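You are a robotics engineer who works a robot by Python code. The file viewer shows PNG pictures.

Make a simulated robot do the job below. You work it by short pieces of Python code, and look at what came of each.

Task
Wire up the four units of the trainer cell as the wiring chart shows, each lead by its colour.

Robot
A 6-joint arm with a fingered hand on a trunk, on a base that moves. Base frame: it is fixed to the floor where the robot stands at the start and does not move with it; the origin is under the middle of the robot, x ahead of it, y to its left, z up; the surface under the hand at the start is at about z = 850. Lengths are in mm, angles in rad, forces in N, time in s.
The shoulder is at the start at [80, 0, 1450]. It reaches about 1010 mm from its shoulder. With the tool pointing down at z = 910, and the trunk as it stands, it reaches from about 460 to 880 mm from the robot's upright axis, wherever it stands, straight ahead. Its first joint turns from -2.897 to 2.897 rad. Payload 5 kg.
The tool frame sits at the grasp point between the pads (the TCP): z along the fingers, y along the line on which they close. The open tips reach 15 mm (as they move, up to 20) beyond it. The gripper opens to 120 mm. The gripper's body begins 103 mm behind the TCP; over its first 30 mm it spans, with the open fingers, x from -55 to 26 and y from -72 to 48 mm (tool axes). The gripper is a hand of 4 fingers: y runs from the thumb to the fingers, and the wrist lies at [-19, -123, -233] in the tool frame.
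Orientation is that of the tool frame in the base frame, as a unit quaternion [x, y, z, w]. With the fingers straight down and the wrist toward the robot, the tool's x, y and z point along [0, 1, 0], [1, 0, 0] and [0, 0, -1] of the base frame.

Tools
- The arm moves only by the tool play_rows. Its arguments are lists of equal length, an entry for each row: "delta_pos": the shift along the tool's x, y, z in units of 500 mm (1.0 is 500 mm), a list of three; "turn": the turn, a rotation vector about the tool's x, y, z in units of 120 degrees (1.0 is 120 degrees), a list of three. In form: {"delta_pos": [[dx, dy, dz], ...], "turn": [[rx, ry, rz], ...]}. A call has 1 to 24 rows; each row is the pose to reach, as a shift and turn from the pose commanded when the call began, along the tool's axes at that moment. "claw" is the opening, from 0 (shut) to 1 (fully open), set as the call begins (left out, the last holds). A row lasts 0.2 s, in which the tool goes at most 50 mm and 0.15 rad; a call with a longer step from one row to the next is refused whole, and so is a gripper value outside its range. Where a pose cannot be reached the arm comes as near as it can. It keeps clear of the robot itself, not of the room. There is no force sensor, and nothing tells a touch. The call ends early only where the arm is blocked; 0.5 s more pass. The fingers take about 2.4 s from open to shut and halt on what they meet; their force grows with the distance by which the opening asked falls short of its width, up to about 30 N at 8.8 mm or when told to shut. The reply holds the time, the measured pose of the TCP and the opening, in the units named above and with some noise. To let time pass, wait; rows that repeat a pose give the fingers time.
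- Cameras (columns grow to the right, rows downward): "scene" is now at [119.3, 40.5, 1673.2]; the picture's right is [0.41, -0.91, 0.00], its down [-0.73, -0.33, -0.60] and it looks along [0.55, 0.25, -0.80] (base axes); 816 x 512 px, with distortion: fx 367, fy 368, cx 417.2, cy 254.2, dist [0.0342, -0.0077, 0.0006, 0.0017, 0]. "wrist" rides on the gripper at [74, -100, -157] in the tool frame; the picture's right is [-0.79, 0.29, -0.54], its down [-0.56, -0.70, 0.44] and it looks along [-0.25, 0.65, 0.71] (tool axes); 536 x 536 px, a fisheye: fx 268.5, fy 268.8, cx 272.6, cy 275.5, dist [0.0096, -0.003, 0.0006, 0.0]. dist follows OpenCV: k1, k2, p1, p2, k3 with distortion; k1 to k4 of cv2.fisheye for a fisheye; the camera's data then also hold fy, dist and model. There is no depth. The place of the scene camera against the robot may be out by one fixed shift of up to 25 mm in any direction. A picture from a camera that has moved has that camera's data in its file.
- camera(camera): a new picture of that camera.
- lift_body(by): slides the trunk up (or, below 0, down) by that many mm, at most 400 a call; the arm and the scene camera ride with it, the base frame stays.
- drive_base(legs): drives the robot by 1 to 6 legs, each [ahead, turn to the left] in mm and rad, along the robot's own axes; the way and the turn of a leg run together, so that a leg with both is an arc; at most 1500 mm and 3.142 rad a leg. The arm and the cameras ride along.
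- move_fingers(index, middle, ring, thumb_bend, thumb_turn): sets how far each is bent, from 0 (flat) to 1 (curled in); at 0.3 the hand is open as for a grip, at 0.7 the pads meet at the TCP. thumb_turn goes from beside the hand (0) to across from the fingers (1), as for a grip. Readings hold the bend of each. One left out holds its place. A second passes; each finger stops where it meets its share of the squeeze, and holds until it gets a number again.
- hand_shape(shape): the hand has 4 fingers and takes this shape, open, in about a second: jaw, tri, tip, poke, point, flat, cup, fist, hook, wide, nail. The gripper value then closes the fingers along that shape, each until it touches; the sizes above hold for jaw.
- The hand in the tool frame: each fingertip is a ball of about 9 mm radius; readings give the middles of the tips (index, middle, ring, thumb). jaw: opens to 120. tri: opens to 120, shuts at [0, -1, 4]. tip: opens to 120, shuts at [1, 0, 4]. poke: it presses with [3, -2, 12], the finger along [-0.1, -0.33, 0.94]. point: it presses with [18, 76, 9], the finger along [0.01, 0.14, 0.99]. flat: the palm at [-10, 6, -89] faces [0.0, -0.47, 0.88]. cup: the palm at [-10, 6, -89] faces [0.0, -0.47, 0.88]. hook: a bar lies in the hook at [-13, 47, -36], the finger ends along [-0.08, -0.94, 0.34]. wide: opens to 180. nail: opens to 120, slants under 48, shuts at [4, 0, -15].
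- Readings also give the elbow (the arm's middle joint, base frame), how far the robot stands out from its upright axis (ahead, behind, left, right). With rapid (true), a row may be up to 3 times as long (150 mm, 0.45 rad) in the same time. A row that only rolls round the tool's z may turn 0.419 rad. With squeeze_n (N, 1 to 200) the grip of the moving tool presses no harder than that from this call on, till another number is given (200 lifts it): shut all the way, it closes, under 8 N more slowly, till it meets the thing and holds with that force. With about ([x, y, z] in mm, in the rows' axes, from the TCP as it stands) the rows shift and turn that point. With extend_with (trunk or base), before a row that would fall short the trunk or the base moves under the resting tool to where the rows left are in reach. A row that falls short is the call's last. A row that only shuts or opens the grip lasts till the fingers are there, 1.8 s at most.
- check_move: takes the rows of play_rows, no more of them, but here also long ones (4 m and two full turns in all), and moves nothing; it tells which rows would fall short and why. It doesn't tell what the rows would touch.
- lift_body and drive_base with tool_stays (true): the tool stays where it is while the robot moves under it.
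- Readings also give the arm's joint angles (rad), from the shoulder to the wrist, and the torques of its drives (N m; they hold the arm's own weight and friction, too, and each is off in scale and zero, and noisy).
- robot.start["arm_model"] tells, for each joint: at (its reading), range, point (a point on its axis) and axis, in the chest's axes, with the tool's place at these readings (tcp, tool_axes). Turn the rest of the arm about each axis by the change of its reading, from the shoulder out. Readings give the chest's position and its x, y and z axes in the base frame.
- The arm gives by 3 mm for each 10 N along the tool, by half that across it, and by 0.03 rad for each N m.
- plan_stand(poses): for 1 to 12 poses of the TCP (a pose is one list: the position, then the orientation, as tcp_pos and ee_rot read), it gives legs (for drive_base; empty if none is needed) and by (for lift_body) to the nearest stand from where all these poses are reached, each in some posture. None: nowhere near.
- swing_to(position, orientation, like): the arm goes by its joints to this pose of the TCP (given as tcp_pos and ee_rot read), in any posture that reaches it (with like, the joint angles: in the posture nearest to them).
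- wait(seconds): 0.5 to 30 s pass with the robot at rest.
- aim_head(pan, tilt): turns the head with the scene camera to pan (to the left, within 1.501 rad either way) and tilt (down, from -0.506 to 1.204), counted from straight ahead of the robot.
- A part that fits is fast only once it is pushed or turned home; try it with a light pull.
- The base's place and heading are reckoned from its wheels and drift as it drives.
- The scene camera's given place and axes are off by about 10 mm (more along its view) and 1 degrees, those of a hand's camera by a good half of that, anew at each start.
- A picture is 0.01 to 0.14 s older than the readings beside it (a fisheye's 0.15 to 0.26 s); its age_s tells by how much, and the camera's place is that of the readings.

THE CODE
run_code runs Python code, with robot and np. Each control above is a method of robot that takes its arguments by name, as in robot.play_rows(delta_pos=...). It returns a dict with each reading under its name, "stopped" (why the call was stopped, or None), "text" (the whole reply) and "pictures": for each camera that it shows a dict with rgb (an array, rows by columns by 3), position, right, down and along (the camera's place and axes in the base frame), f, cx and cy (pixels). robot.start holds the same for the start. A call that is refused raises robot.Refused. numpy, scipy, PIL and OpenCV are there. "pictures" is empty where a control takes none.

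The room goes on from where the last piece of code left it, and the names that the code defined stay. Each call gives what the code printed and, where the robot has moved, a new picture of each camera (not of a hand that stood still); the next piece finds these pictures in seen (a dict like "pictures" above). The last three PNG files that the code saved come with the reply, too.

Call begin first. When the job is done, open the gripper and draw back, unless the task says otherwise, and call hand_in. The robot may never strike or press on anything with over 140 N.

Request:
begin()

```text
The code runs in /workdir/runs/start0.
clock: 0.0
tcp_pos: [346.6, 624.8, 1185.9]
ee_rot: [0.707, 0.707, 0.001, 0.0]
grip_width: 119.5
shape: jaw
bend: [0.3, 0.3, 0.3, 0.3, 0.97]
fingertips: [[8.1, 67.8, 4.7], [-13.5, 69.8, 4.5], [-36.5, 69.0, 0.1], [0.0, -68.7, 2.4]]
joint angles: [-1.337, 0.894, 0.0, 1.396, -0.702, -2.007, 0.939]
joint torques: [0.63, 28.6, 0.67, 9.08, -0.98, 0.87, -0.04]
elbow: [161.7, 331.2, 1226.5]
trunk travel left (down, up): [-729.0, 111.0]
robot x, y, heading: [-1.1, -0.3, -0.003]
stands out: [439.0, 296.0, 716.0, 338.0]
chest position: [0.1, -0.4, 1449.6]
chest axes: [[1.0, 0.0, -0.0001], [0.0, 1.0, -0.0002], [0.0001, 0.0002, 1.0]]
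head pan, tilt: [0.422, 0.929]
at 0 s; pictures: scene, wrist
```

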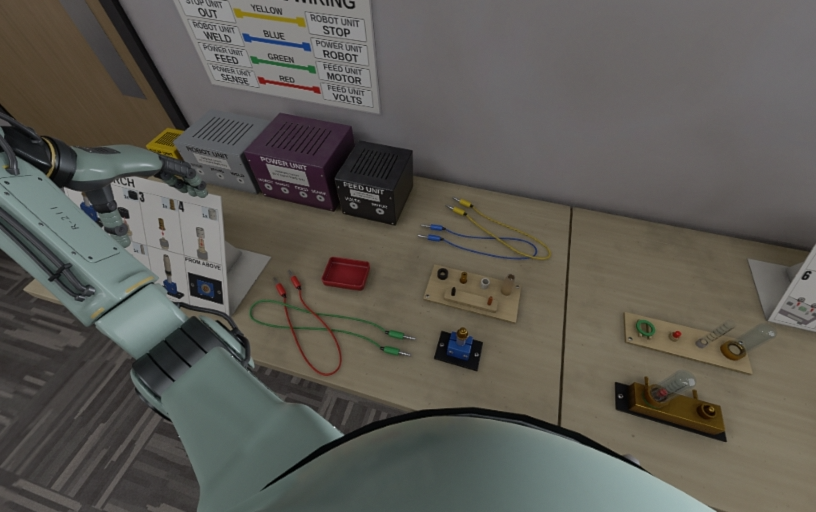

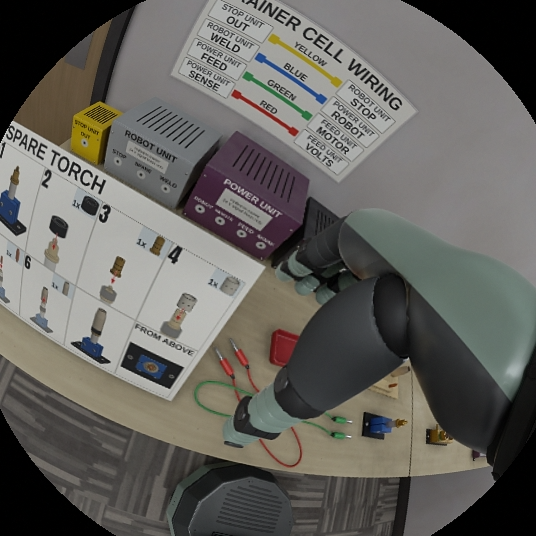

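```python
import numpy as np, cv2
from PIL import Image
s=robot.start
for k,v in s.items():
    if k=='pictures':
        for c,p in v.items():
            print(c,{a:(b if a!='rgb' else b.shape) for a,b in p.items()})
    else: print(k,v)
def crop(img,box,sc,name):
    x0,y0,x1,y1=box
    im=cv2.resize(np.ascontiguousarray(img[y0:y1,x0:x1]),None,fx=sc,fy=sc,interpolation=cv2.INTER_CUBIC)
    Image.fromarray(im).save(name)
crop(s['pictures']['scene']['rgb'],(130,0,580,400),3,'a.png')
crop(s['pictures']['wrist']['rgb'],(50,0,430,290),3,'b.png')
```

```text
stopped None
text clock: 0.0
tcp_pos: [346.6, 624.8, 1185.9]
ee_rot: [0.707, 0.707, 0.001, 0.0]
grip_width: 119.5
shape: jaw
bend: [0.3, 0.3, 0.3, 0.3, 0.97]
fingertips: [[8.1, 67.8, 4.7], [-13.5, 69.8, 4.5], [-36.5, 69.0, 0.1], [0.0, -68.7, 2.4]]
joint angles: [-1.337, 0.894, 0.0, 1.396, -0.702, -2.007, 0.939]
joint torques: [0.63, 28.6, 0.67, 9.08, -0.98, 0.87, -0.04]
elbow: [161.7, 331.2, 1226.5]
trunk travel left (down, up): [-729.0, 111.0]
robot x, y, heading: [-1.1, -0.3, -0.003]
stands out: [439.0, 296.0, 716.0, 338.0]
chest position: [0.1, -0.4, 1449.6]
chest axes: [[1.0, 0.0, -0.0001], [0.0, 1.0, -0.0002], [0.0001, 0.0002, 1.0]]
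head pan, tilt: [0.422, 0.929]
clock 0.0
tcp_pos [346.6, 624.8, 1185.9]
ee_rot [0.707, 0.707, 0.001, 0.0]
grip_width 119.5
shape jaw
bend [0.3, 0.3, 0.3, 0.3, 0.97]
fingertips [[8.1, 67.8, 4.7], [-13.5, 69.8, 4.5], [-36.5, 69.0, 0.1], [0.0, -68.7, 2.4]]
joint angles [-1.337, 0.894, 0.0, 1.396, -0.702, -2.007, 0.939]
joint torques [0.63, 28.6, 0.67, 9.08, -0.98, 0.87, -0.04]
elbow [161.7, 331.2, 1226.5]
trunk travel left (down, up) [-729.0, 111.0]
robot x, y, heading [-1.1, -0.3, -0.003]
stands out [439.0, 296.0, 716.0, 338.0]
chest position [0.1, -0.4, 1449.6]
chest axes [[1.0, 0.0, -0.0001], [0.0, 1.0, -0.0002], [0.0001, 0.0002, 1.0]]
head pan, tilt [0.422, 0.929]
scene {'position': array([ 119.3,   40.5, 1673.2]), 'right': array([ 4.103e-01, -9.120e-01,  2.000e-04]), 'down': array([-0.7305, -0.3288, -0.5985]), 'along': array([ 0.5459,  0.2454, -0.8011]), 'f': 367.0, 'cx': 417.2, 'cy': 254.2, 'fy': 368.0, 'dist': array([ 0.0342, -0.0077,  0.0006,  0.0017,  0.    ]), 'model': 'radial', 'age_s': 0.052, 'rgb': (512, 816, 3)}
wrist {'position': array([ 245.7,  697.7, 1343.8]), 'right': array([ 0.2881, -0.7889,  0.5428]), 'down': array([-0.7004, -0.5602, -0.4423]), 'along': array([ 0.653 , -0.2528, -0.7139]), 'f': 268.5, 'cx': 272.6, 'cy': 275.5, 'fy': 268.8, 'dist': array([ 0.0096, -0.003 ,  0.0006,  0.    ]), 'model': 'fisheye', 'age_s': 0.219, 'rgb': (536, 536, 3)}
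arm_model {'at': [-1.33762, 0.89361, 0.0, 1.39714, -0.70197, -2.00626, 0.93881], 'range': [[-2.86234, 2.86234], [-1.15192, 2.16421], [0.0, 0.0], [0.03491, 2.56563], [-2.86234, 2.86234], [-2.00713, 2.00713], [-3.00197, 3.00197]], 'point': [[79.9, -0.4, 105.1], [79.9, -0.3, 0.1], [101.9, 92.3, -76.4], [158.9, 332.0, -224.8], [183.7, 436.4, -182.2], [223.8, 605.4, -29.8], [265.9, 605.4, -85.7]], 'axis': [[0.0001, 0.0002, -1.0], [0.9729, -0.2311, 0.0], [0.0, 0.0, 0.0], [0.9729, -0.2311, 0.0], [0.1737, 0.7314, 0.6594], [0.6444, -0.5908, 0.4855], [0.6018, 0.0003, -0.7986]], 'slides': [False, False, False, False, False, False, False], 'tcp': [346.7, 624.9, -262.8], 'tool_axes': [[-0.0001, 1.0, 0.0002], [1.0, 0.0001, 0.0], [0.0, 0.0002, -1.0]]}
at 0 s; pictures: a.png, b.png
```

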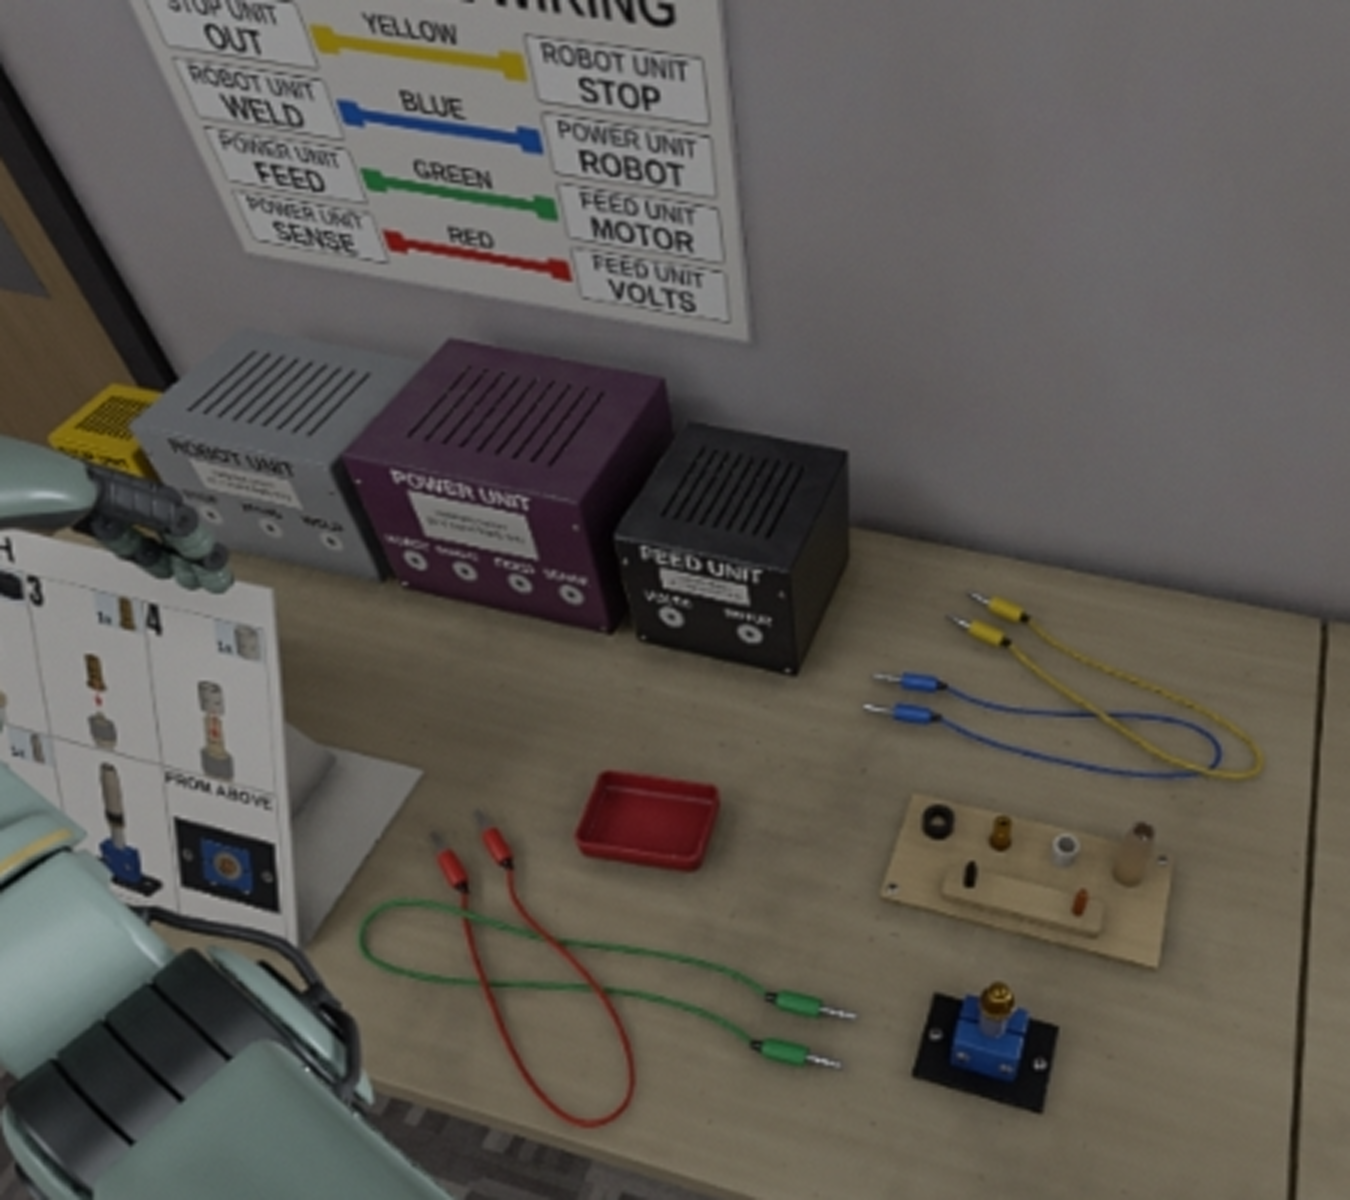

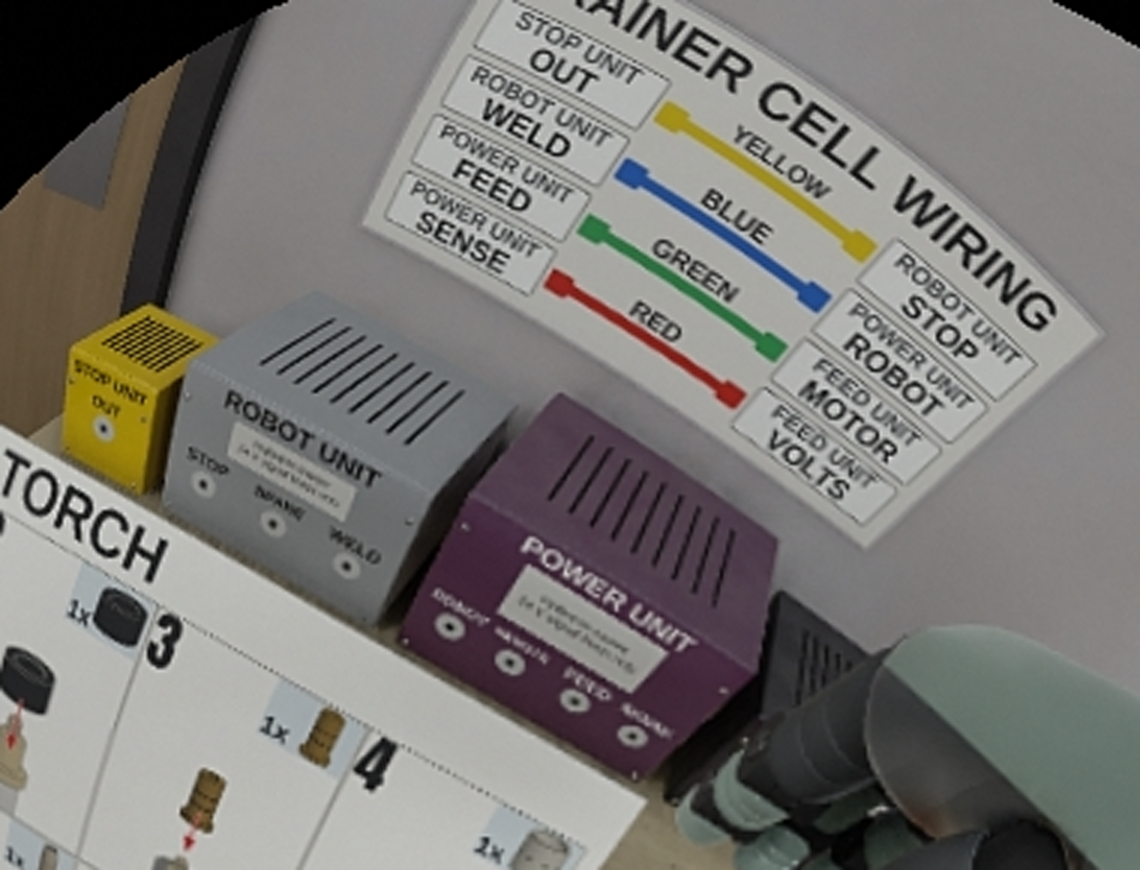

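```python
from scipy.spatial.transform import Rotation as Rot
from scipy.optimize import least_squares
np.set_printoptions(precision=3,suppress=True,linewidth=160)
def Kmat(p): return np.array([[p['f'],0,p['cx']],[0,p['fy'],p['cy']],[0,0,1.]])
def Rcam(p):
    M=np.stack([p['right'],p['down'],p['along']],1).astype(float)
    u,_,vt=np.linalg.svd(M); return u@vt
def raycam(p,uv):
    uv=np.array(uv,float).reshape(-1,1,2)
    if p['model']=='fisheye':
        x=(uv[:,0,0]-p['cx'])/p['f']; y=(uv[:,0,1]-p['cy'])/p['fy']
        td=np.hypot(x,y); k=p['dist']; t=td.copy()
        for i in range(10): t=td/(1+k[0]*t**2+k[1]*t**4+k[2]*t**6+k[3]*t**8)
        sn=np.sin(t)/np.maximum(td,1e-9)
        d=np.stack([x*sn,y*sn,np.cos(t)],1)
    else:
        n=cv2.undistortPoints(uv,Kmat(p),np.array(p['dist'],float))[:,0]
        d=np.c_[n,np.ones(len(n))]
    return d/np.linalg.norm(d,axis=1,keepdims=True)
def ray(p,uv):
    d=raycam(p,uv)@Rcam(p).T
    return d[0] if np.ndim(uv)==1 else d
def projcam(p,Q):
    Q=np.atleast_2d(Q)
    if p['model']=='fisheye':
        r=np.hypot(Q[:,0],Q[:,1]); t=np.arctan2(r,Q[:,2]); k=p['dist']
        td=t*(1+k[0]*t**2+k[1]*t**4+k[2]*t**6+k[3]*t**8)
        return np.stack([p['cx']+p['f']*td*Q[:,0]/np.maximum(r,1e-9),p['cy']+p['fy']*td*Q[:,1]/np.maximum(r,1e-9)],1)
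    k1,k2,p1,p2,k3=p['dist']; x=Q[:,0]/Q[:,2]; y=Q[:,1]/Q[:,2]; r2=x*x+y*y
    c=1+k1*r2+k2*r2**2+k3*r2**3
    return np.stack([p['cx']+p['f']*(x*c+2*p1*x*y+p2*(r2+2*x*x)),p['cy']+p['fy']*(y*c+p1*(r2+2*y*y)+2*p2*x*y)],1)
def proj(p,P):
    o=projcam(p,(np.atleast_2d(P)-p['position'])@Rcam(p))
    return o[0] if np.ndim(P)==1 else o
def onplane(p,uv,val=850,ax=2):
    d=ray(p,uv); o=np.array(p['position'],float)
    if d.ndim==1: return o+d*(val-o[ax])/d[ax]
    return o+d*((val-o[ax])/d[:,ax])[:,None]
def tri(obs):
    A=np.zeros((3,3));b=np.zeros(3)
    for p,uv in obs:
        d=ray(p,uv);M=np.eye(3)-np.outer(d,d);A+=M;b+=M@p['position']
    X=np.linalg.solve(A,b)
    return X,[np.round(proj(p,X)-uv,1) for p,uv in obs]
S0=s['pictures']['scene'];W0=s['pictures']['wrist']
a=lambda x,y:(130+(x+.5)/3-.5,(y+.5)/3-.5)
b=lambda x,y:(50+(x+.5)/3-.5,(y+.5)/3-.5)
for n,u,v in [('rSTOP',(210,513),(203,484)),('rSPARE',(269,527),(273,523)),('rWELD',(330,540),(346,566)),('pROBOT',(415,559),(450,626)),('pREM',(464,570),(510,661)),('pFEED',(519,582),(574,700)),('pSENSE',(571,593),(632,736)),('pow TL',(345,457),(468,497)),('pow BR',(611,633),(643,783)),('sign TR',(272,588),(645,799))]:
    print(n,tri([(S0,a(*u)),(W0,b(*v))]))
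for n,u in [('feedBL',(637,641)),('feedBR',(793,675)),('feedback',(850,530)),('y1',(1005,607)),('y2',(985,632)),('b1',(918,682)),('b2',(912,713)),('g1',(797,1005)),('g2',(783,1052)),('r1',(450,865)),('r2',(497,845)),('tray',(648,830)),('signbase',(423,770)),('signbase2',(300,945)),('edge',(372,1090)),('edge2',(770,1198)),('wall',(1325,620))]:
    print(n,onplane(S0,a(*u)))
```

```text
rSTOP (array([629.496, 974.35 , 941.09 ]), [array([0.1, 1.6]), array([ 0.8, -2. ])])
rSPARE (array([640.47 , 913.084, 937.569]), [array([0.1, 1.4]), array([ 0.7, -1.8])])
rWELD (array([652.545, 851.214, 933.189]), [array([0. , 1.6]), array([ 0.9, -2. ])])
pROBOT (array([668.411, 764.318, 928.532]), [array([-0. ,  1.6]), array([ 0.9, -2. ])])
pREM (array([676.491, 713.509, 927.085]), [array([-0.1,  1.6]), array([ 0.9, -1.9])])
pFEED (array([685.705, 657.511, 924.788]), [array([-0.1,  1.8]), array([ 1. , -2.1])])
pSENSE (array([693.849, 604.665, 923.273]), [array([-0.2,  2.1]), array([ 1.1, -2.4])])
pow TL (array([ 669.841,  798.468, 1033.719]), [array([0.4, 2.6]), array([ 1.2, -3.2])])
pow BR (array([695.721, 569.842, 884.019]), [array([-0.2,  1.5]), array([ 0.8, -1.7])])
sign TR (array([ 451.866,  635.381, 1131.951]), [array([-0.3,  2.8]), array([ 2.2, -4.6])])
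feedBL [727.616 565.587 850.   ]
feedBR [751.75  400.633 850.   ]
feedback [968.096 437.572 850.   ]
y1 [926.459 240.778 850.   ]
y2 [884.547 247.295 850.   ]
b1 [794.186 283.961 850.   ]
b2 [755.343 274.13  850.   ]
g1 [439.157 241.913 850.   ]
g2 [399.648 234.569 850.   ]
r1 [432.678 575.318 850.   ]
r2 [466.343 550.324 850.   ]
tray [534.369 437.13  850.   ]
signbase [506.507 661.025 850.   ]
signbase2 [319.544 640.261 850.   ]
edge [245.845 506.295 850.   ]
edge2 [298.724 194.198 850.   ]
wall [1042.051  -64.12   850.   ]
at 0 s; pictures: none, as the robot has not moved
```

```python
import time
ST=dict(s)
def upd(r):
    global ST
    if 'tcp_pos' in r: ST=r
    if r.get('stopped'): print('STOPPED:',r['stopped'])
    return r
def curT():
    return np.array(ST['tcp_pos'],float),Rot.from_quat(ST['ee_rot']).as_matrix()
r=upd(robot.play_rows(delta_pos=[[0,0,-30/500],[0,0,-60/500]],turn=[[0,0,0]]*2))
print(r['text']); print(r.keys(), r['pictures'].keys())
r=robot.aim_head(pan=1.2,tilt=0.9); print(r['pictures'].keys())
r=robot.camera(camera='scene'); print(r.keys()); S1=r['pictures']['scene']
Image.fromarray(S1['rgb']).save('a.png')
r=robot.aim_head(pan=-0.8,tilt=1.0)
r=robot.camera(camera='scene'); S2=r['pictures']['scene']
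Image.fromarray(S2['rgb']).save('b.png')
r=robot.aim_head(pan=0.6,tilt=0.8)
```

```text
clock: 0.5
tcp_pos: [348.1, 626.8, 1195.2]
ee_rot: [0.707, 0.707, 0.0, 0.001]
grip_width: 119.5
shape: jaw
bend: [0.3, 0.3, 0.3, 0.3, 0.97]
fingertips: [[8.1, 67.8, 4.7], [-13.5, 69.8, 4.5], [-36.5, 69.0, 0.1], [0.0, -68.7, 2.4]]
joint angles: [-1.337, 0.913, 0.0, 1.386, -0.703, -2.012, 0.932]
joint torques: [0.58, 28.9, 0.37, 8.93, -0.91, 0.81, -0.01]
elbow: [159.4, 337.2, 1227.6]
out of reach, approached as far as the arm can: row 1 (row 1: joint 5 at its end (1 is at the shoulder); short by 21.0 mm and 0.0 rad)
joints allow a turn about the tool's z of: [0.0, -2.618]
trunk travel left (down, up): [-729.0, 111.0]
robot x, y, heading: [-1.1, -0.3, -0.003]
stands out: [440.0, 296.0, 719.0, 338.0]
chest position: [0.0, -0.4, 1449.6]
chest axes: [[1.0, 0.0, 0.0], [0.0, 1.0, -0.0002], [0.0, 0.0002, 1.0]]
head pan, tilt: [0.422, 0.929]
dict_keys(['stopped', 'text', 'clock', 'tcp_pos', 'ee_rot', 'grip_width', 'shape', 'bend', 'fingertips', 'joint angles', 'joint torques', 'elbow', 'out of reach, approached as far as the arm can', "joints allow a turn about the tool's z of", 'trunk travel left (down, up)', 'robot x, y, heading', 'stands out', 'chest position', 'chest axes', 'head pan, tilt', 'pictures']) dict_keys([])
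dict_keys([])
dict_keys(['stopped', 'text', 'taken', 'pictures'])
at 6 s; pictures: scene, wrist, a.png, b.png
```

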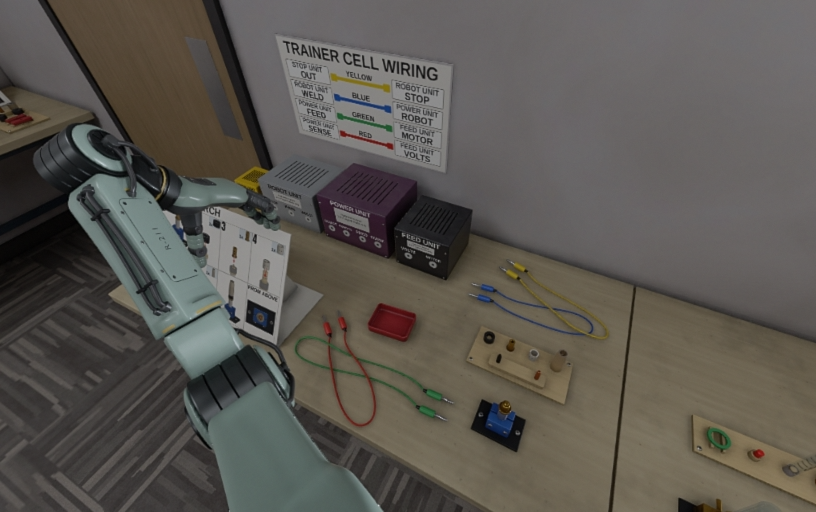

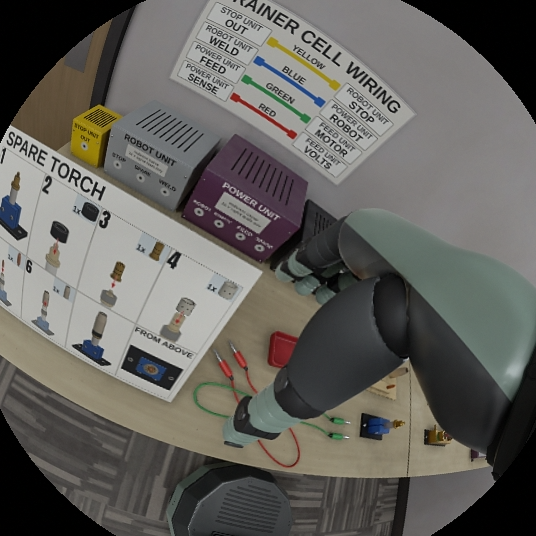

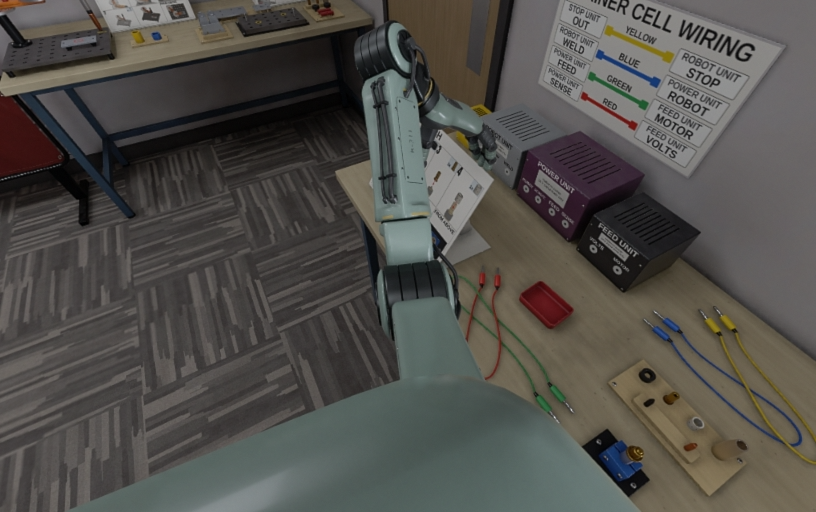

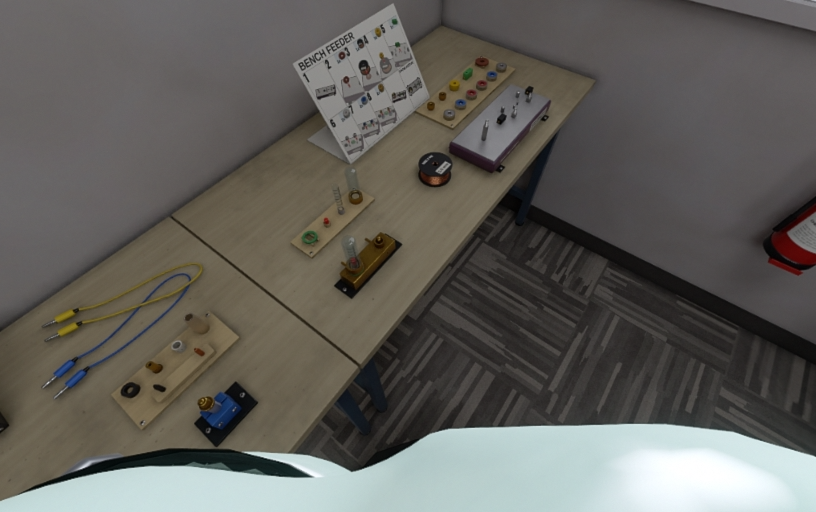

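```python
upd(r)
AM=s['arm_model']
q0=np.array(AM['at']); PT=np.array(AM['point']); AX=np.array(AM['axis']); RG=np.array(AM['range'])
T0p=np.array(AM['tcp']); T0R=np.array(AM['tool_axes']).T
JI=[0,1,3,4,5,6]
def fk(q,full=False):
    R=np.eye(3);t=np.zeros(3);pts=[]
    for i in JI:
        pts.append(R@PT[i]+t)
        Ri=Rot.from_rotvec(AX[i]/np.linalg.norm(AX[i])*(q[i]-q0[i])).as_matrix()
        t=t+R@(PT[i]-Ri@PT[i]); R=R@Ri
    if full: return R@T0p+t,R@T0R,np.array(pts)
    return R@T0p+t,R@T0R
def chest(st=None):
    st=st or ST
    return np.array(st['chest position'],float),np.array(st['chest axes'],float).T
def ik(p,R,seed,ch=None):
    cp,cR=ch if ch is not None else chest()
    pl=cR.T@(p-cp);Rl=cR.T@R
    def f(x):
        q=np.zeros(7);q[JI]=x
        a,b=fk(q); return np.r_[a-pl,200*Rot.from_matrix(b@Rl.T).as_rotvec()]
    x0=np.clip(np.array(seed)[JI],RG[JI,0]+1e-3,RG[JI,1]-1e-3)
    o=least_squares(f,x0,bounds=(RG[JI,0],RG[JI,1]),max_nfev=60)
    q=np.zeros(7);q[JI]=o.x
    return q,np.linalg.norm(o.fun)
def ikall(p,R,ch=None,n=12):
    rs=np.random.RandomState(0);out=[]
    for k in range(n):
        seed=RG[:,0]+(RG[:,1]-RG[:,0])*(0.1+0.8*rs.rand(7)); seed[0]=rs.uniform(-1,1)
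        q,e=ik(p,R,seed,ch)
        if e<0.5 and not any(np.abs(q-o).max()<0.02 for o in out): out.append(q)
    return out
def margin(q): return np.min(np.minimum(q[JI]-RG[JI,0],RG[JI,1]-q[JI]))
print(fk(np.zeros(7),True))
p,R=fk(np.array(ST['joint angles'])); print(p+chest()[0],ST['tcp_pos'])
# tool orientation: plug heading psi (tool x projected), lean 'tilt' (hand leans back from the pin), roll about plug axis
def toolR(psi,tilt=0,roll=0):
    B=np.array([[1,0,0],[0,-1,0],[0,0,-1.]])
    return Rot.from_euler('z',psi).as_matrix()@Rot.from_euler('x',roll).as_matrix()@Rot.from_euler('y',-tilt).as_matrix()@B
print(toolR(np.pi/2)); print(toolR(0,0.5))
for base in [(0,0,0.17),(-80,450,0.17),(-130,750,0.17),(-50,300,1.0),(-50,300,1.57+0.17),(-130,750,1.74)]:
  for zc in [1450,1550]:
    ch=(np.array([base[0],base[1],zc]),Rot.from_euler('z',base[2]).as_matrix())
    for P in [(690,700,910),(610,1100,910)]:
        print(base,zc,P,[np.round(q,2) for q in ikall(np.array(P,float),toolR(0.17,0.5),ch,8)])
```

```text
(array([   37.892,    19.314, -1006.893]), array([[-0.   ,  0.799, -0.602],
       [ 1.   ,  0.   ,  0.   ],
       [ 0.   , -0.602, -0.799]]), array([[  79.9  ,   -0.4  ,  105.1  ],
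       [  79.985,   -0.351,    0.1  ],
       [ 118.687,   -0.314, -407.02 ],
       [  79.951,   -0.287, -515.779],
       [  79.994,   -0.216, -746.852],
       [  79.961,   -0.188, -816.833]]))
[ 347.396  626.871 1194.995] [348.2, 626.7, 1194.8]
[[ 0.  1.  0.]
 [ 1. -0.  0.]
 [ 0.  0. -1.]]
[[ 0.878  0.     0.479]
 [ 0.    -1.     0.   ]
 [ 0.479  0.    -0.878]]
(0, 0, 0.17) 1450 (690, 700, 910) []
(0, 0, 0.17) 1450 (610, 1100, 910) []
(0, 0, 0.17) 1550 (690, 700, 910) []
(0, 0, 0.17) 1550 (610, 1100, 910) []
(-80, 450, 0.17) 1450 (690, 700, 910) [array([-0.38,  0.75,  0.  ,  0.73,  2.34,  1.37, -0.89]), array([-0.38,  0.75,  0.  ,  0.73, -0.8 , -1.37,  2.25])]
(-80, 450, 0.17) 1450 (610, 1100, 910) []
(-80, 450, 0.17) 1550 (690, 700, 910) []
(-80, 450, 0.17) 1550 (610, 1100, 910) []
(-130, 750, 0.17) 1450 (690, 700, 910) [array([ 0.11,  0.57,  0.  ,  1.04,  2.48,  1.14, -1.38]), array([ 0.11,  0.57,  0.  ,  1.04, -0.66, -1.14,  1.77])]
(-130, 750, 0.17) 1450 (610, 1100, 910) []
(-130, 750, 0.17) 1550 (690, 700, 910) [array([ 0.11,  0.7 ,  0.  ,  0.51,  2.3 ,  0.84, -1.04]), array([ 0.11,  0.7 ,  0.  ,  0.51, -0.84, -0.84,  2.1 ])]
(-130, 750, 0.17) 1550 (610, 1100, 910) []
(-50, 300, 1.0) 1450 (690, 700, 910) []
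(-50, 300, 1.0) 1450 (610, 1100, 910) []
(-50, 300, 1.0) 1550 (690, 700, 910) []
(-50, 300, 1.0) 1550 (610, 1100, 910) []
(-50, 300, 1.74) 1450 (690, 700, 910) []
(-50, 300, 1.74) 1450 (610, 1100, 910) []
(-50, 300, 1.74) 1550 (690, 700, 910) []
(-50, 300, 1.74) 1550 (610, 1100, 910) []
(-130, 750, 1.74) 1450 (690, 700, 910) []
(-130, 750, 1.74) 1450 (610, 1100, 910) []
(-130, 750, 1.74) 1550 (690, 700, 910) []
(-130, 750, 1.74) 1550 (610, 1100, 910) []
at 6 s; pictures: none, as the robot has not moved
```

```python
from scipy.spatial.transform import Slerp
def brief(r=None):
    r=r or ST
    print('t',r['clock'],'tcp',r['tcp_pos'],'q',r['joint angles'],'grip',r['grip_width'],'base',r['robot x, y, heading'],'chest z',r['chest position'][2])
    for k in r:
        if k.startswith('out of') or 'block' in k: print('  !!',k,r[k])
def pathposes(p0,R0,p1,R1,step,astep):
    rv=Rot.from_matrix(R0.T@R1).as_rotvec()
    n=int(max(1,np.ceil(np.linalg.norm(p1-p0)/step),np.ceil(np.linalg.norm(rv)/astep)))
    return [(p0+(p1-p0)*k/n,R0@Rot.from_rotvec(rv*k/n).as_matrix()) for k in range(1,n+1)]
def simpath(poses,q=None,ch=None):
    q=np.array(ST['joint angles']) if q is None else q; out=[]
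    for p,R in poses:
        q2,e=ik(p,R,q,ch); out.append((q2,e,np.abs(q2-q).max())); q=q2
    return out
def playposes(poses,p0,R0,**kw):
    r=None
    for i in range(0,len(poses),24):
        chk=poses[i:i+24]
        dp=[(R0.T@(p-p0)/500).tolist() for p,R in chk]
        tr=[(Rot.from_matrix(R0.T@R).as_rotvec()/np.radians(120)).tolist() for p,R in chk]
        r=upd(robot.play_rows(delta_pos=dp,turn=tr,**kw))
        if r.get('stopped') or any(k.startswith('out of') for k in r): brief(); return False
        p0,R0=chk[-1]
    return True
def moveto(p1,R1=None,step=30,astep=0.1,force=False,**kw):
    p0,R0=curT(); R1=R0 if R1 is None else R1; p1=np.array(p1,float)
    poses=pathposes(p0,R0,p1,R1,step,astep)
    sim=simpath(poses)
    if not force and (max(e for q,e,d in sim)>1 or max(d for q,e,d in sim)>0.6):
        print('NOT FEASIBLE');[print(np.round(q,2),round(e,1)) for q,e,d in sim]; return False
    return playposes(poses+[poses[-1]],p0,R0,**kw)
def snap(cam,wait=True):
    r=robot.camera(camera=cam); p=dict(r['pictures'][cam]); p['st']=ST; return p
r=upd(robot.lift_body(by=100)); brief()
for P in [(400,600,1270),(450,450,1200),(500,300,1150),(550,200,1100),(600,300,1100),(500,400,1050),(600,400,1250)]:
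    for t in [0,0.3,0.6]:
        R=Rot.from_euler('z',0.5).as_matrix()@Rot.from_euler('y',-t).as_matrix()@toolR(np.pi/2)
        print(P,t,ik(np.array(P,float),R,ST['joint angles']))
```

```text
t 8.1 tcp [347.7, 628.5, 1294.8] q [-1.335, 0.913, 0.0, 1.389, -0.705, -2.014, 0.929] grip 119.5 base [-1.1, -0.3, -0.003] chest z 1547.8
(400, 600, 1270) 0 (array([-1.17 ,  0.763,  0.   ,  1.63 , -0.398, -1.838,  0.454]), np.float64(8.79057766051148e-14))
(400, 600, 1270) 0.3 (array([-1.246,  0.599,  0.   ,  1.796, -0.583, -1.595,  0.48 ]), np.float64(1.1488515571078802e-12))
(400, 600, 1270) 0.6 (array([-1.311,  0.439,  0.   ,  1.86 , -0.796, -1.292,  0.598]), np.float64(2.366158352529372e-13))
(450, 450, 1200) 0 (array([-0.942,  0.453,  0.   ,  1.986, -0.27 , -1.831,  0.29 ]), np.float64(2.875038094890189e-13))
(450, 450, 1200) 0.3 (array([-1.009,  0.267,  0.   ,  2.119, -0.407, -1.511,  0.341]), np.float64(2.142627771616454e-13))
(450, 450, 1200) 0.6 (array([-1.071,  0.086,  0.   ,  2.144, -0.605, -1.121,  0.495]), np.float64(2.7134416341722633e-13))
(500, 300, 1150) 0 (array([-0.608,  0.234,  0.   ,  2.157, -0.066, -1.748,  0.075]), np.float64(2.461115434888201e-13))
(500, 300, 1150) 0.3 (array([-0.629,  0.022,  0.   ,  2.267, -0.107, -1.349,  0.099]), np.float64(1.0829355598651558e-12))
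(500, 300, 1150) 0.6 (array([-0.65 , -0.174,  0.   ,  2.257, -0.189, -0.849,  0.174]), np.float64(2.0014721302089542e-13))
(550, 200, 1100) 0 (array([-0.322,  0.157,  0.   ,  2.086,  0.107, -1.604, -0.139]), np.float64(3.9535948916027104e-13))
(550, 200, 1100) 0.3 (array([-0.288, -0.044,  0.   ,  2.172,  0.185, -1.199, -0.193]), np.float64(4.310436218267624e-13))
(550, 200, 1100) 0.6 (array([-0.253, -0.212,  0.   ,  2.136,  0.359, -0.72 , -0.355]), np.float64(3.4228173684578967e-13))
(600, 300, 1100) 0 (array([-0.488,  0.342,  0.   ,  1.815,  0.007, -1.511, -0.01 ]), np.float64(3.1306250471292935e-13))
(600, 300, 1100) 0.3 (array([-0.486,  0.152,  0.   ,  1.938,  0.013, -1.144, -0.013]), np.float64(4.93426264315017e-13))
(600, 300, 1100) 0.6 (array([-0.484, -0.008,  0.   ,  1.935,  0.024, -0.682, -0.023]), np.float64(3.871833272666608e-13))
(500, 400, 1050) 0 (array([-0.789,  0.246,  0.   ,  1.799, -0.174, -1.421,  0.259]), np.float64(1.0855501295326602e-11))
(500, 400, 1050) 0.3 (array([-0.834,  0.069,  0.   ,  1.887, -0.31 , -1.059,  0.356]), np.float64(5.777313440015118e-13))
(500, 400, 1050) 0.6 (array([-0.878, -0.065,  0.   ,  1.849, -0.612, -0.654,  0.634]), np.float64(2.618230119891235e-13))
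(600, 400, 1250) 0 (array([-0.655,  0.662,  0.   ,  1.769, -0.095, -1.79 ,  0.103]), np.float64(2.4554449792500252e-12))
(600, 400, 1250) 0.3 (array([-0.676,  0.472,  0.   ,  1.964, -0.142, -1.498,  0.114]), np.float64(1.123317712201908e-12))
(600, 400, 1250) 0.6 (array([-0.695,  0.281,  0.   ,  2.048, -0.208, -1.098,  0.159]), np.float64(6.083597679585092e-13))
at 8 s; pictures: scene, wrist
```

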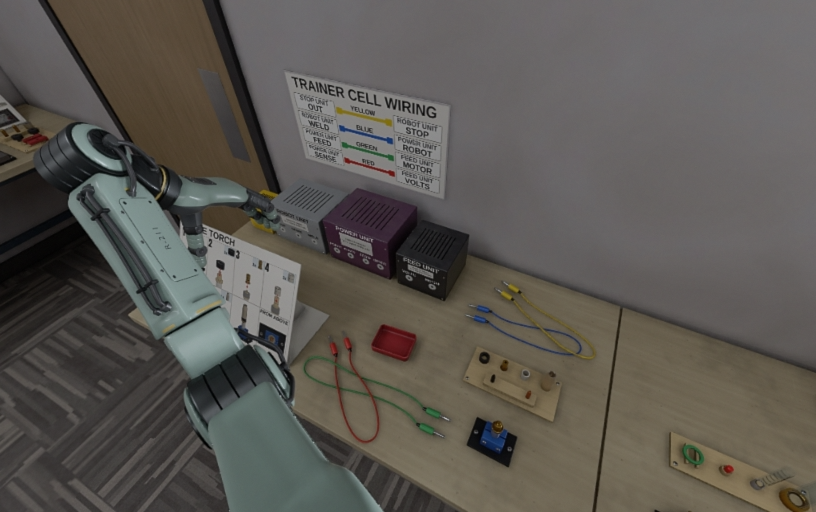

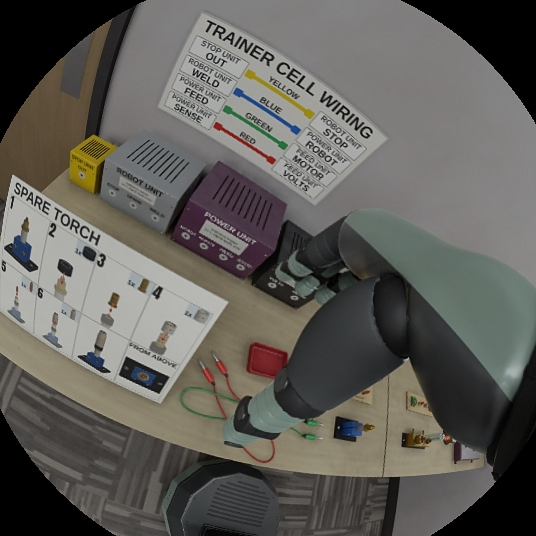

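```python
def viewR(yaw,t=0): return Rot.from_euler('z',yaw).as_matrix()@Rot.from_euler('y',-t).as_matrix()@toolR(np.pi/2)
VW=[]
def wsnap(w=0.5):
    upd(robot.wait(seconds=w)); return snap('wrist')
VW.append(wsnap())
for P,yaw,t in [((520,560,1280),0.5,0.1),((560,350,1200),0.5,0.2),((560,330,1050),0.5,0.3),((560,200,1050),0.0,0.2),((620,100,1050),0.6,0.0)]:
    ok=moveto(P,viewR(yaw,t)); brief()
    if not ok: break
    VW.append(wsnap())
im=np.zeros((536*2,536*3,3),np.uint8)
for i,p in enumerate(VW[:6]): im[i//3*536:i//3*536+536,i%3*536:i%3*536+536]=p['rgb']
Image.fromarray(im).save('a.png')
```

```text
t 10.8 tcp [522.3, 560.6, 1283.3] q [-0.969, 0.768, 0.0, 1.614, -0.312, -1.686, 0.319] grip 119.6 base [-1.1, -0.3, -0.003] chest z 1547.8
t 13.7 tcp [557.6, 348.3, 1196.3] q [-0.637, 0.323, 0.0, 2.082, -0.105, -1.56, 0.091] grip 119.6 base [-1.1, -0.3, -0.003] chest z 1548.3
t 15.7 tcp [562.0, 329.3, 1049.6] q [-0.595, 0.068, 0.0, 1.888, -0.084, -1.014, 0.098] grip 119.7 base [-1.1, -0.3, -0.003] chest z 1548.3
t 18.0 tcp [560.8, 202.4, 1051.2] q [-0.525, 0.005, 0.0, 2.019, -0.401, -1.274, 0.489] grip 119.7 base [-1.1, -0.3, -0.003] chest z 1548.3
t 20.5 tcp [618.9, 98.6, 1051.0] q [-0.026, 0.227, 0.0, 1.826, 0.337, -1.492, -0.501] grip 119.7 base [-1.1, -0.3, -0.003] chest z 1548.3
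at 21 s; pictures: scene, wrist, a.png
```

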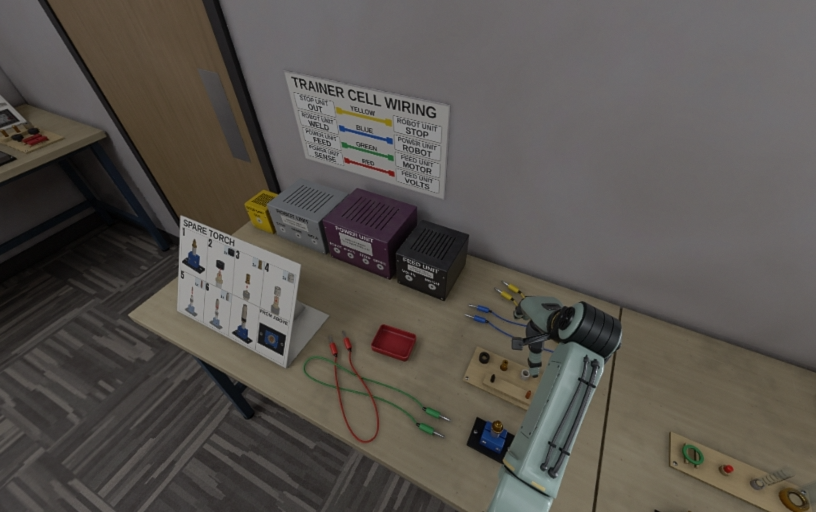

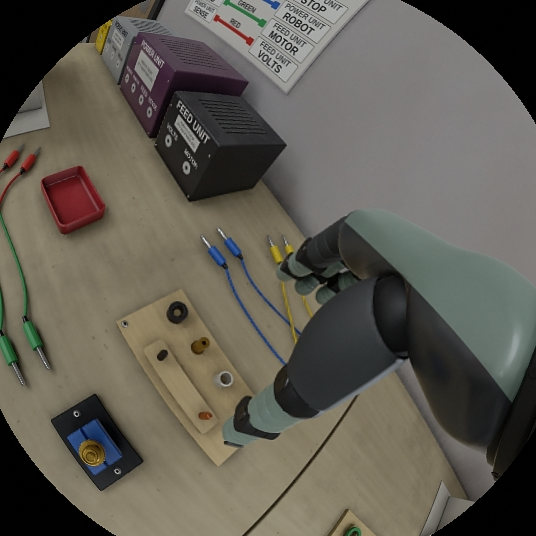

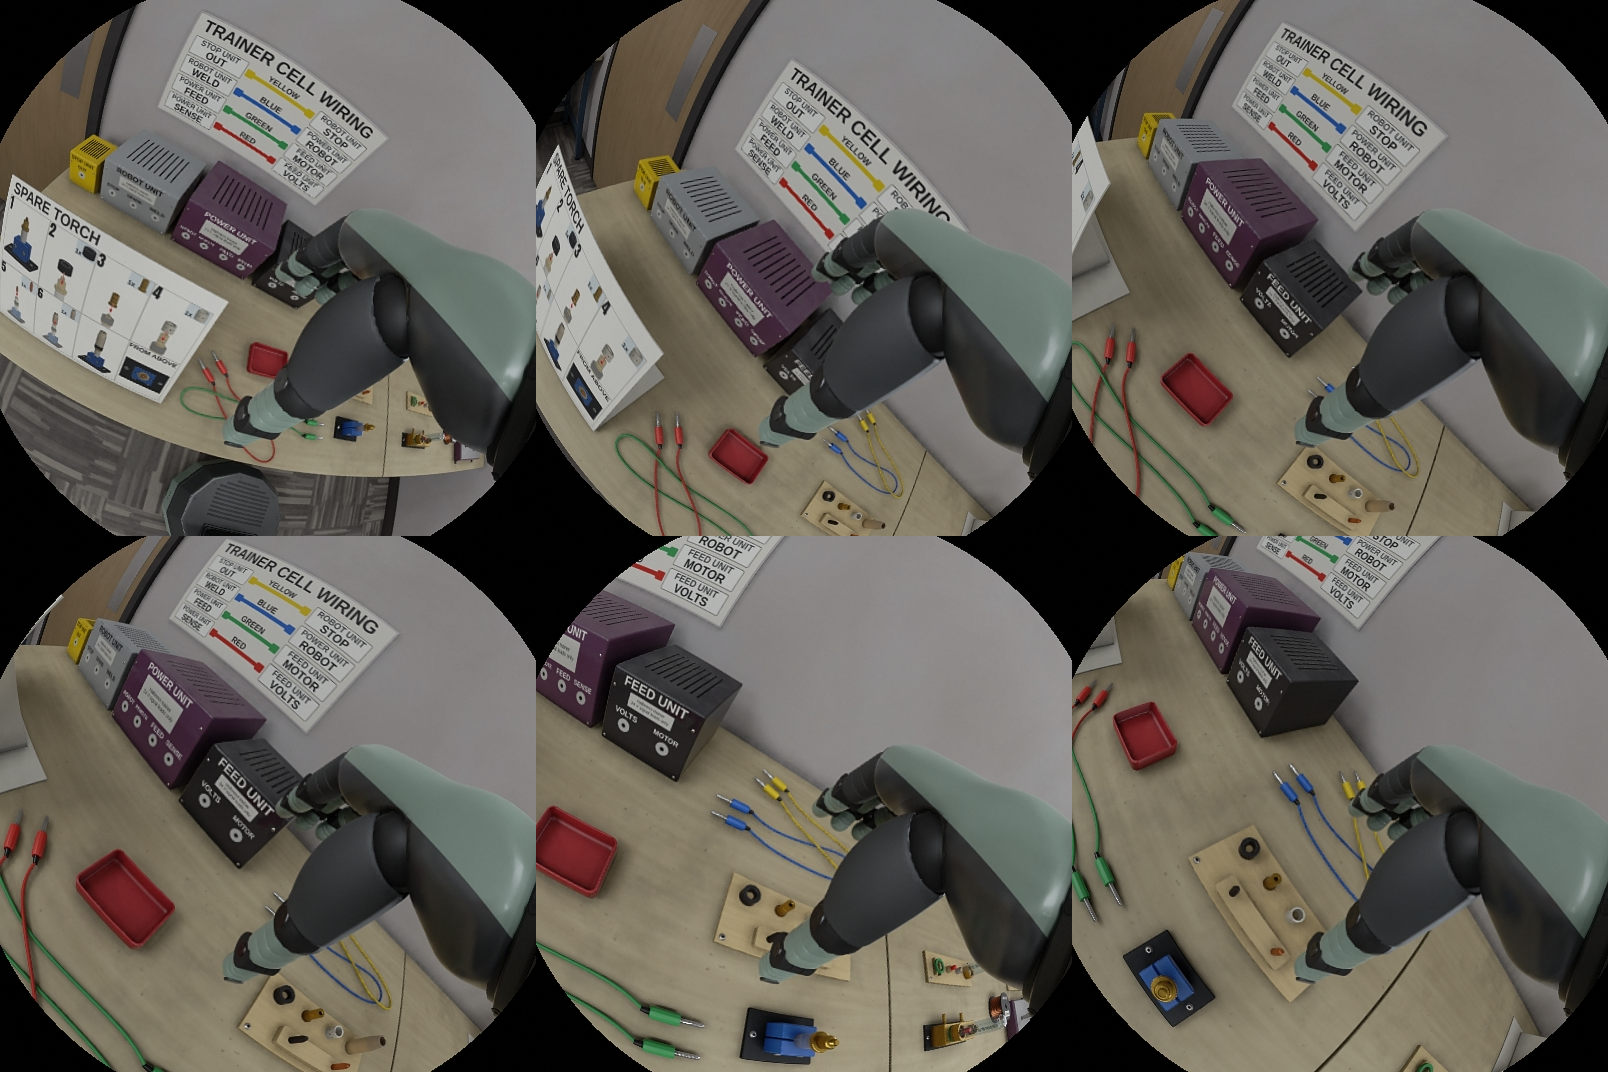

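```python
for p in VW: print(p['st']['tcp_pos'],p['st']['ee_rot'],p['st']['chest position'],p['st']['chest axes'][2],p['position'])
SC=seen['scene']
def zoom(img,box,sc,pts=None,grid=20):
    x0,y0,x1,y1=[int(v) for v in box]
    M=np.array([[sc,0,(0.5-x0)*sc-0.5],[0,sc,(0.5-y0)*sc-0.5]],float)
    im=cv2.warpAffine(img,M,(int((x1-x0)*sc),int((y1-y0)*sc)),flags=cv2.INTER_CUBIC)
    f=lambda u,v:(int(round((u-x0+.5)*sc-.5)),int(round((v-y0+.5)*sc-.5)))
    if grid:
        for x in range(-(-x0//grid)*grid,x1,grid):
            X=f(x,0)[0]; cv2.line(im,(X,0),(X,8),(255,255,0),1); cv2.putText(im,str(x),(X-12,20),0,0.38,(255,255,0),1)
        for y in range(-(-y0//grid)*grid,y1,grid):
            Y=f(0,y)[1]; cv2.line(im,(0,Y),(8,Y),(255,255,0),1); cv2.putText(im,str(y),(10,Y+4),0,0.38,(255,255,0),1)
    if pts is not None:
        for u,v in np.atleast_2d(pts):
            if abs(u)<5000 and abs(v)<5000: cv2.drawMarker(im,f(u,v),(255,0,255),cv2.MARKER_CROSS,9,1)
    return im
def save(im,name='a.png'): Image.fromarray(im).save(name)
def tile(ims,nc):
    h=max(i.shape[0] for i in ims);w=max(i.shape[1] for i in ims);nr=-(-len(ims)//nc)
    o=np.zeros((nr*h,nc*w,3),np.uint8)
    for k,i in enumerate(ims): o[k//nc*h:k//nc*h+i.shape[0],k%nc*w:k%nc*w+i.shape[1]]=i
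    return o
V=VW
print('MOTOR',tri([(V[2],(212,333)),(V[3],(235,298)),(V[4],(125,212)),(V[5],(186,167))]))
print('VOLTS',tri([(V[2],(191,305)),(V[3],(204,264)),(V[4],(87,188)),(V[5],(168,141))]))
print('SENSE',tri([(V[0],(240,267)),(V[2],(155,264)),(V[3],(168,223)),(V[4],(44,161))]))
print('OUT',tri([(V[0],(82,174)),(V[1],(110,188)),(W0,b(103,428))]))
print('signTR',tri([(V[0],(228,302)),(V[1],(127,357)),(V[2],(38,186)),(W0,b(645,799))]))
print('signTL',tri([(V[0],(12,175)),(V[1],(21,145)),(V[2],(16,117))]))
print('signBR',tri([(V[0],(163,403)),(V[1],(59,432)),(W0,(169,400))]))
print('board screw',tri([(V[2],(213,483)),(V[3],(246,490)),(V[4],(186,400)),(V[5],(125,323))]))
print('feed BR',tri([(V[2],(215,357)),(V[3],(239,331)),(V[4],(139,245)),(V[5],(190,202))]))
print('base corner',tri([(V[1],(127,377)),(V[2],(56,292)),(V[3],(46,243)),(V[5],(49,127))]))
save(zoom(V[3]['rgb'],(0,60,320,400),4))
```

```text
[347.5, 628.4, 1295.2] [0.707, 0.707, 0.001, 0.0] [-0.4, 0.3, 1547.8] [0.0, 0.0002, 1.0] [ 247.3  699.3 1452.5]
[522.1, 560.7, 1283.2] [0.509, 0.859, 0.043, 0.025] [-0.5, 0.4, 1547.8] [-0.0001, 0.0003, 1.0] [ 384.3  568.1 1427.6]
[557.7, 348.2, 1196.2] [0.508, 0.855, 0.086, 0.053] [-0.5, 0.4, 1548.3] [0.0, 0.0002, 1.0] [ 408.8  349.4 1329.9]
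[562.0, 329.2, 1049.8] [0.503, 0.851, 0.129, 0.075] [-0.6, 0.2, 1548.3] [0.0, 0.0, 1.0] [ 400.9  325.  1171. ]
[560.6, 202.5, 1051.2] [0.702, 0.705, 0.07, 0.071] [-0.4, 0.2, 1548.3] [0.0001, 0.0001, 1.0] [ 430.4  275.5 1185.7]
[619.1, 98.6, 1050.9] [0.468, 0.884, 0.001, 0.0] [-0.5, 0.0, 1548.3] [0.0001, -0.0001, 1.0] [ 493.2  101.2 1206.5]
MOTOR (array([738.317, 417.192, 894.851]), [array([-0.7, -1.5]), array([0.9, 0.3]), array([1.4, 1.5]), array([-0.9, -0.3])])
VOLTS (array([726.377, 490.955, 899.167]), [array([-3.6, -1.8]), array([2.6, 0.7]), array([2.9, 2.1]), array([-0.4, -1.2])])
SENSE (array([711.84 , 599.358, 897.992]), [array([ 0.2, -0.1]), array([ 0.3, -0. ]), array([-0.1, -1.2]), array([-0.1,  1.3])])
OUT (array([ 684.233, 1140.26 ,  859.512]), [array([-0.2,  0.1]), array([ 0.1, -1.1]), array([0.5, 1. ])])
signTR (array([ 465.103,  627.188, 1106.792]), [array([0.5, 0.4]), array([ 1.5, -3. ]), array([-1.2,  0.1]), array([-0. ,  1.9])])
signTL (array([ 457.731, 1185.885,  972.233]), [array([-6.6,  6.3]), array([13.9, 11.8]), array([ -3.7, -13.5])])
signBR (array([314.061, 608.097, 839.457]), [array([-1.6,  0.4]), array([ 0.3, -0.8]), array([2.1, 0.4])])
board screw (array([556.66 , 192.671, 853.74 ]), [array([-2.1, -1.8]), array([ 1.8, -0.6]), array([2.4, 1.2]), array([-0.9,  0.7])])
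feed BR (array([748.371, 375.449, 843.003]), [array([ 0.5, -1.7]), array([-0.6,  0.8]), array([1.7, 1.2]), array([-1.3, -0.6])])
base corner (array([503.761, 635.083, 845.386]), [array([ 0.8, -0.9]), array([0.2, 0.1]), array([-0.1,  0.7]), array([-1.1, -0. ])])
at 21 s; pictures: a.png
```

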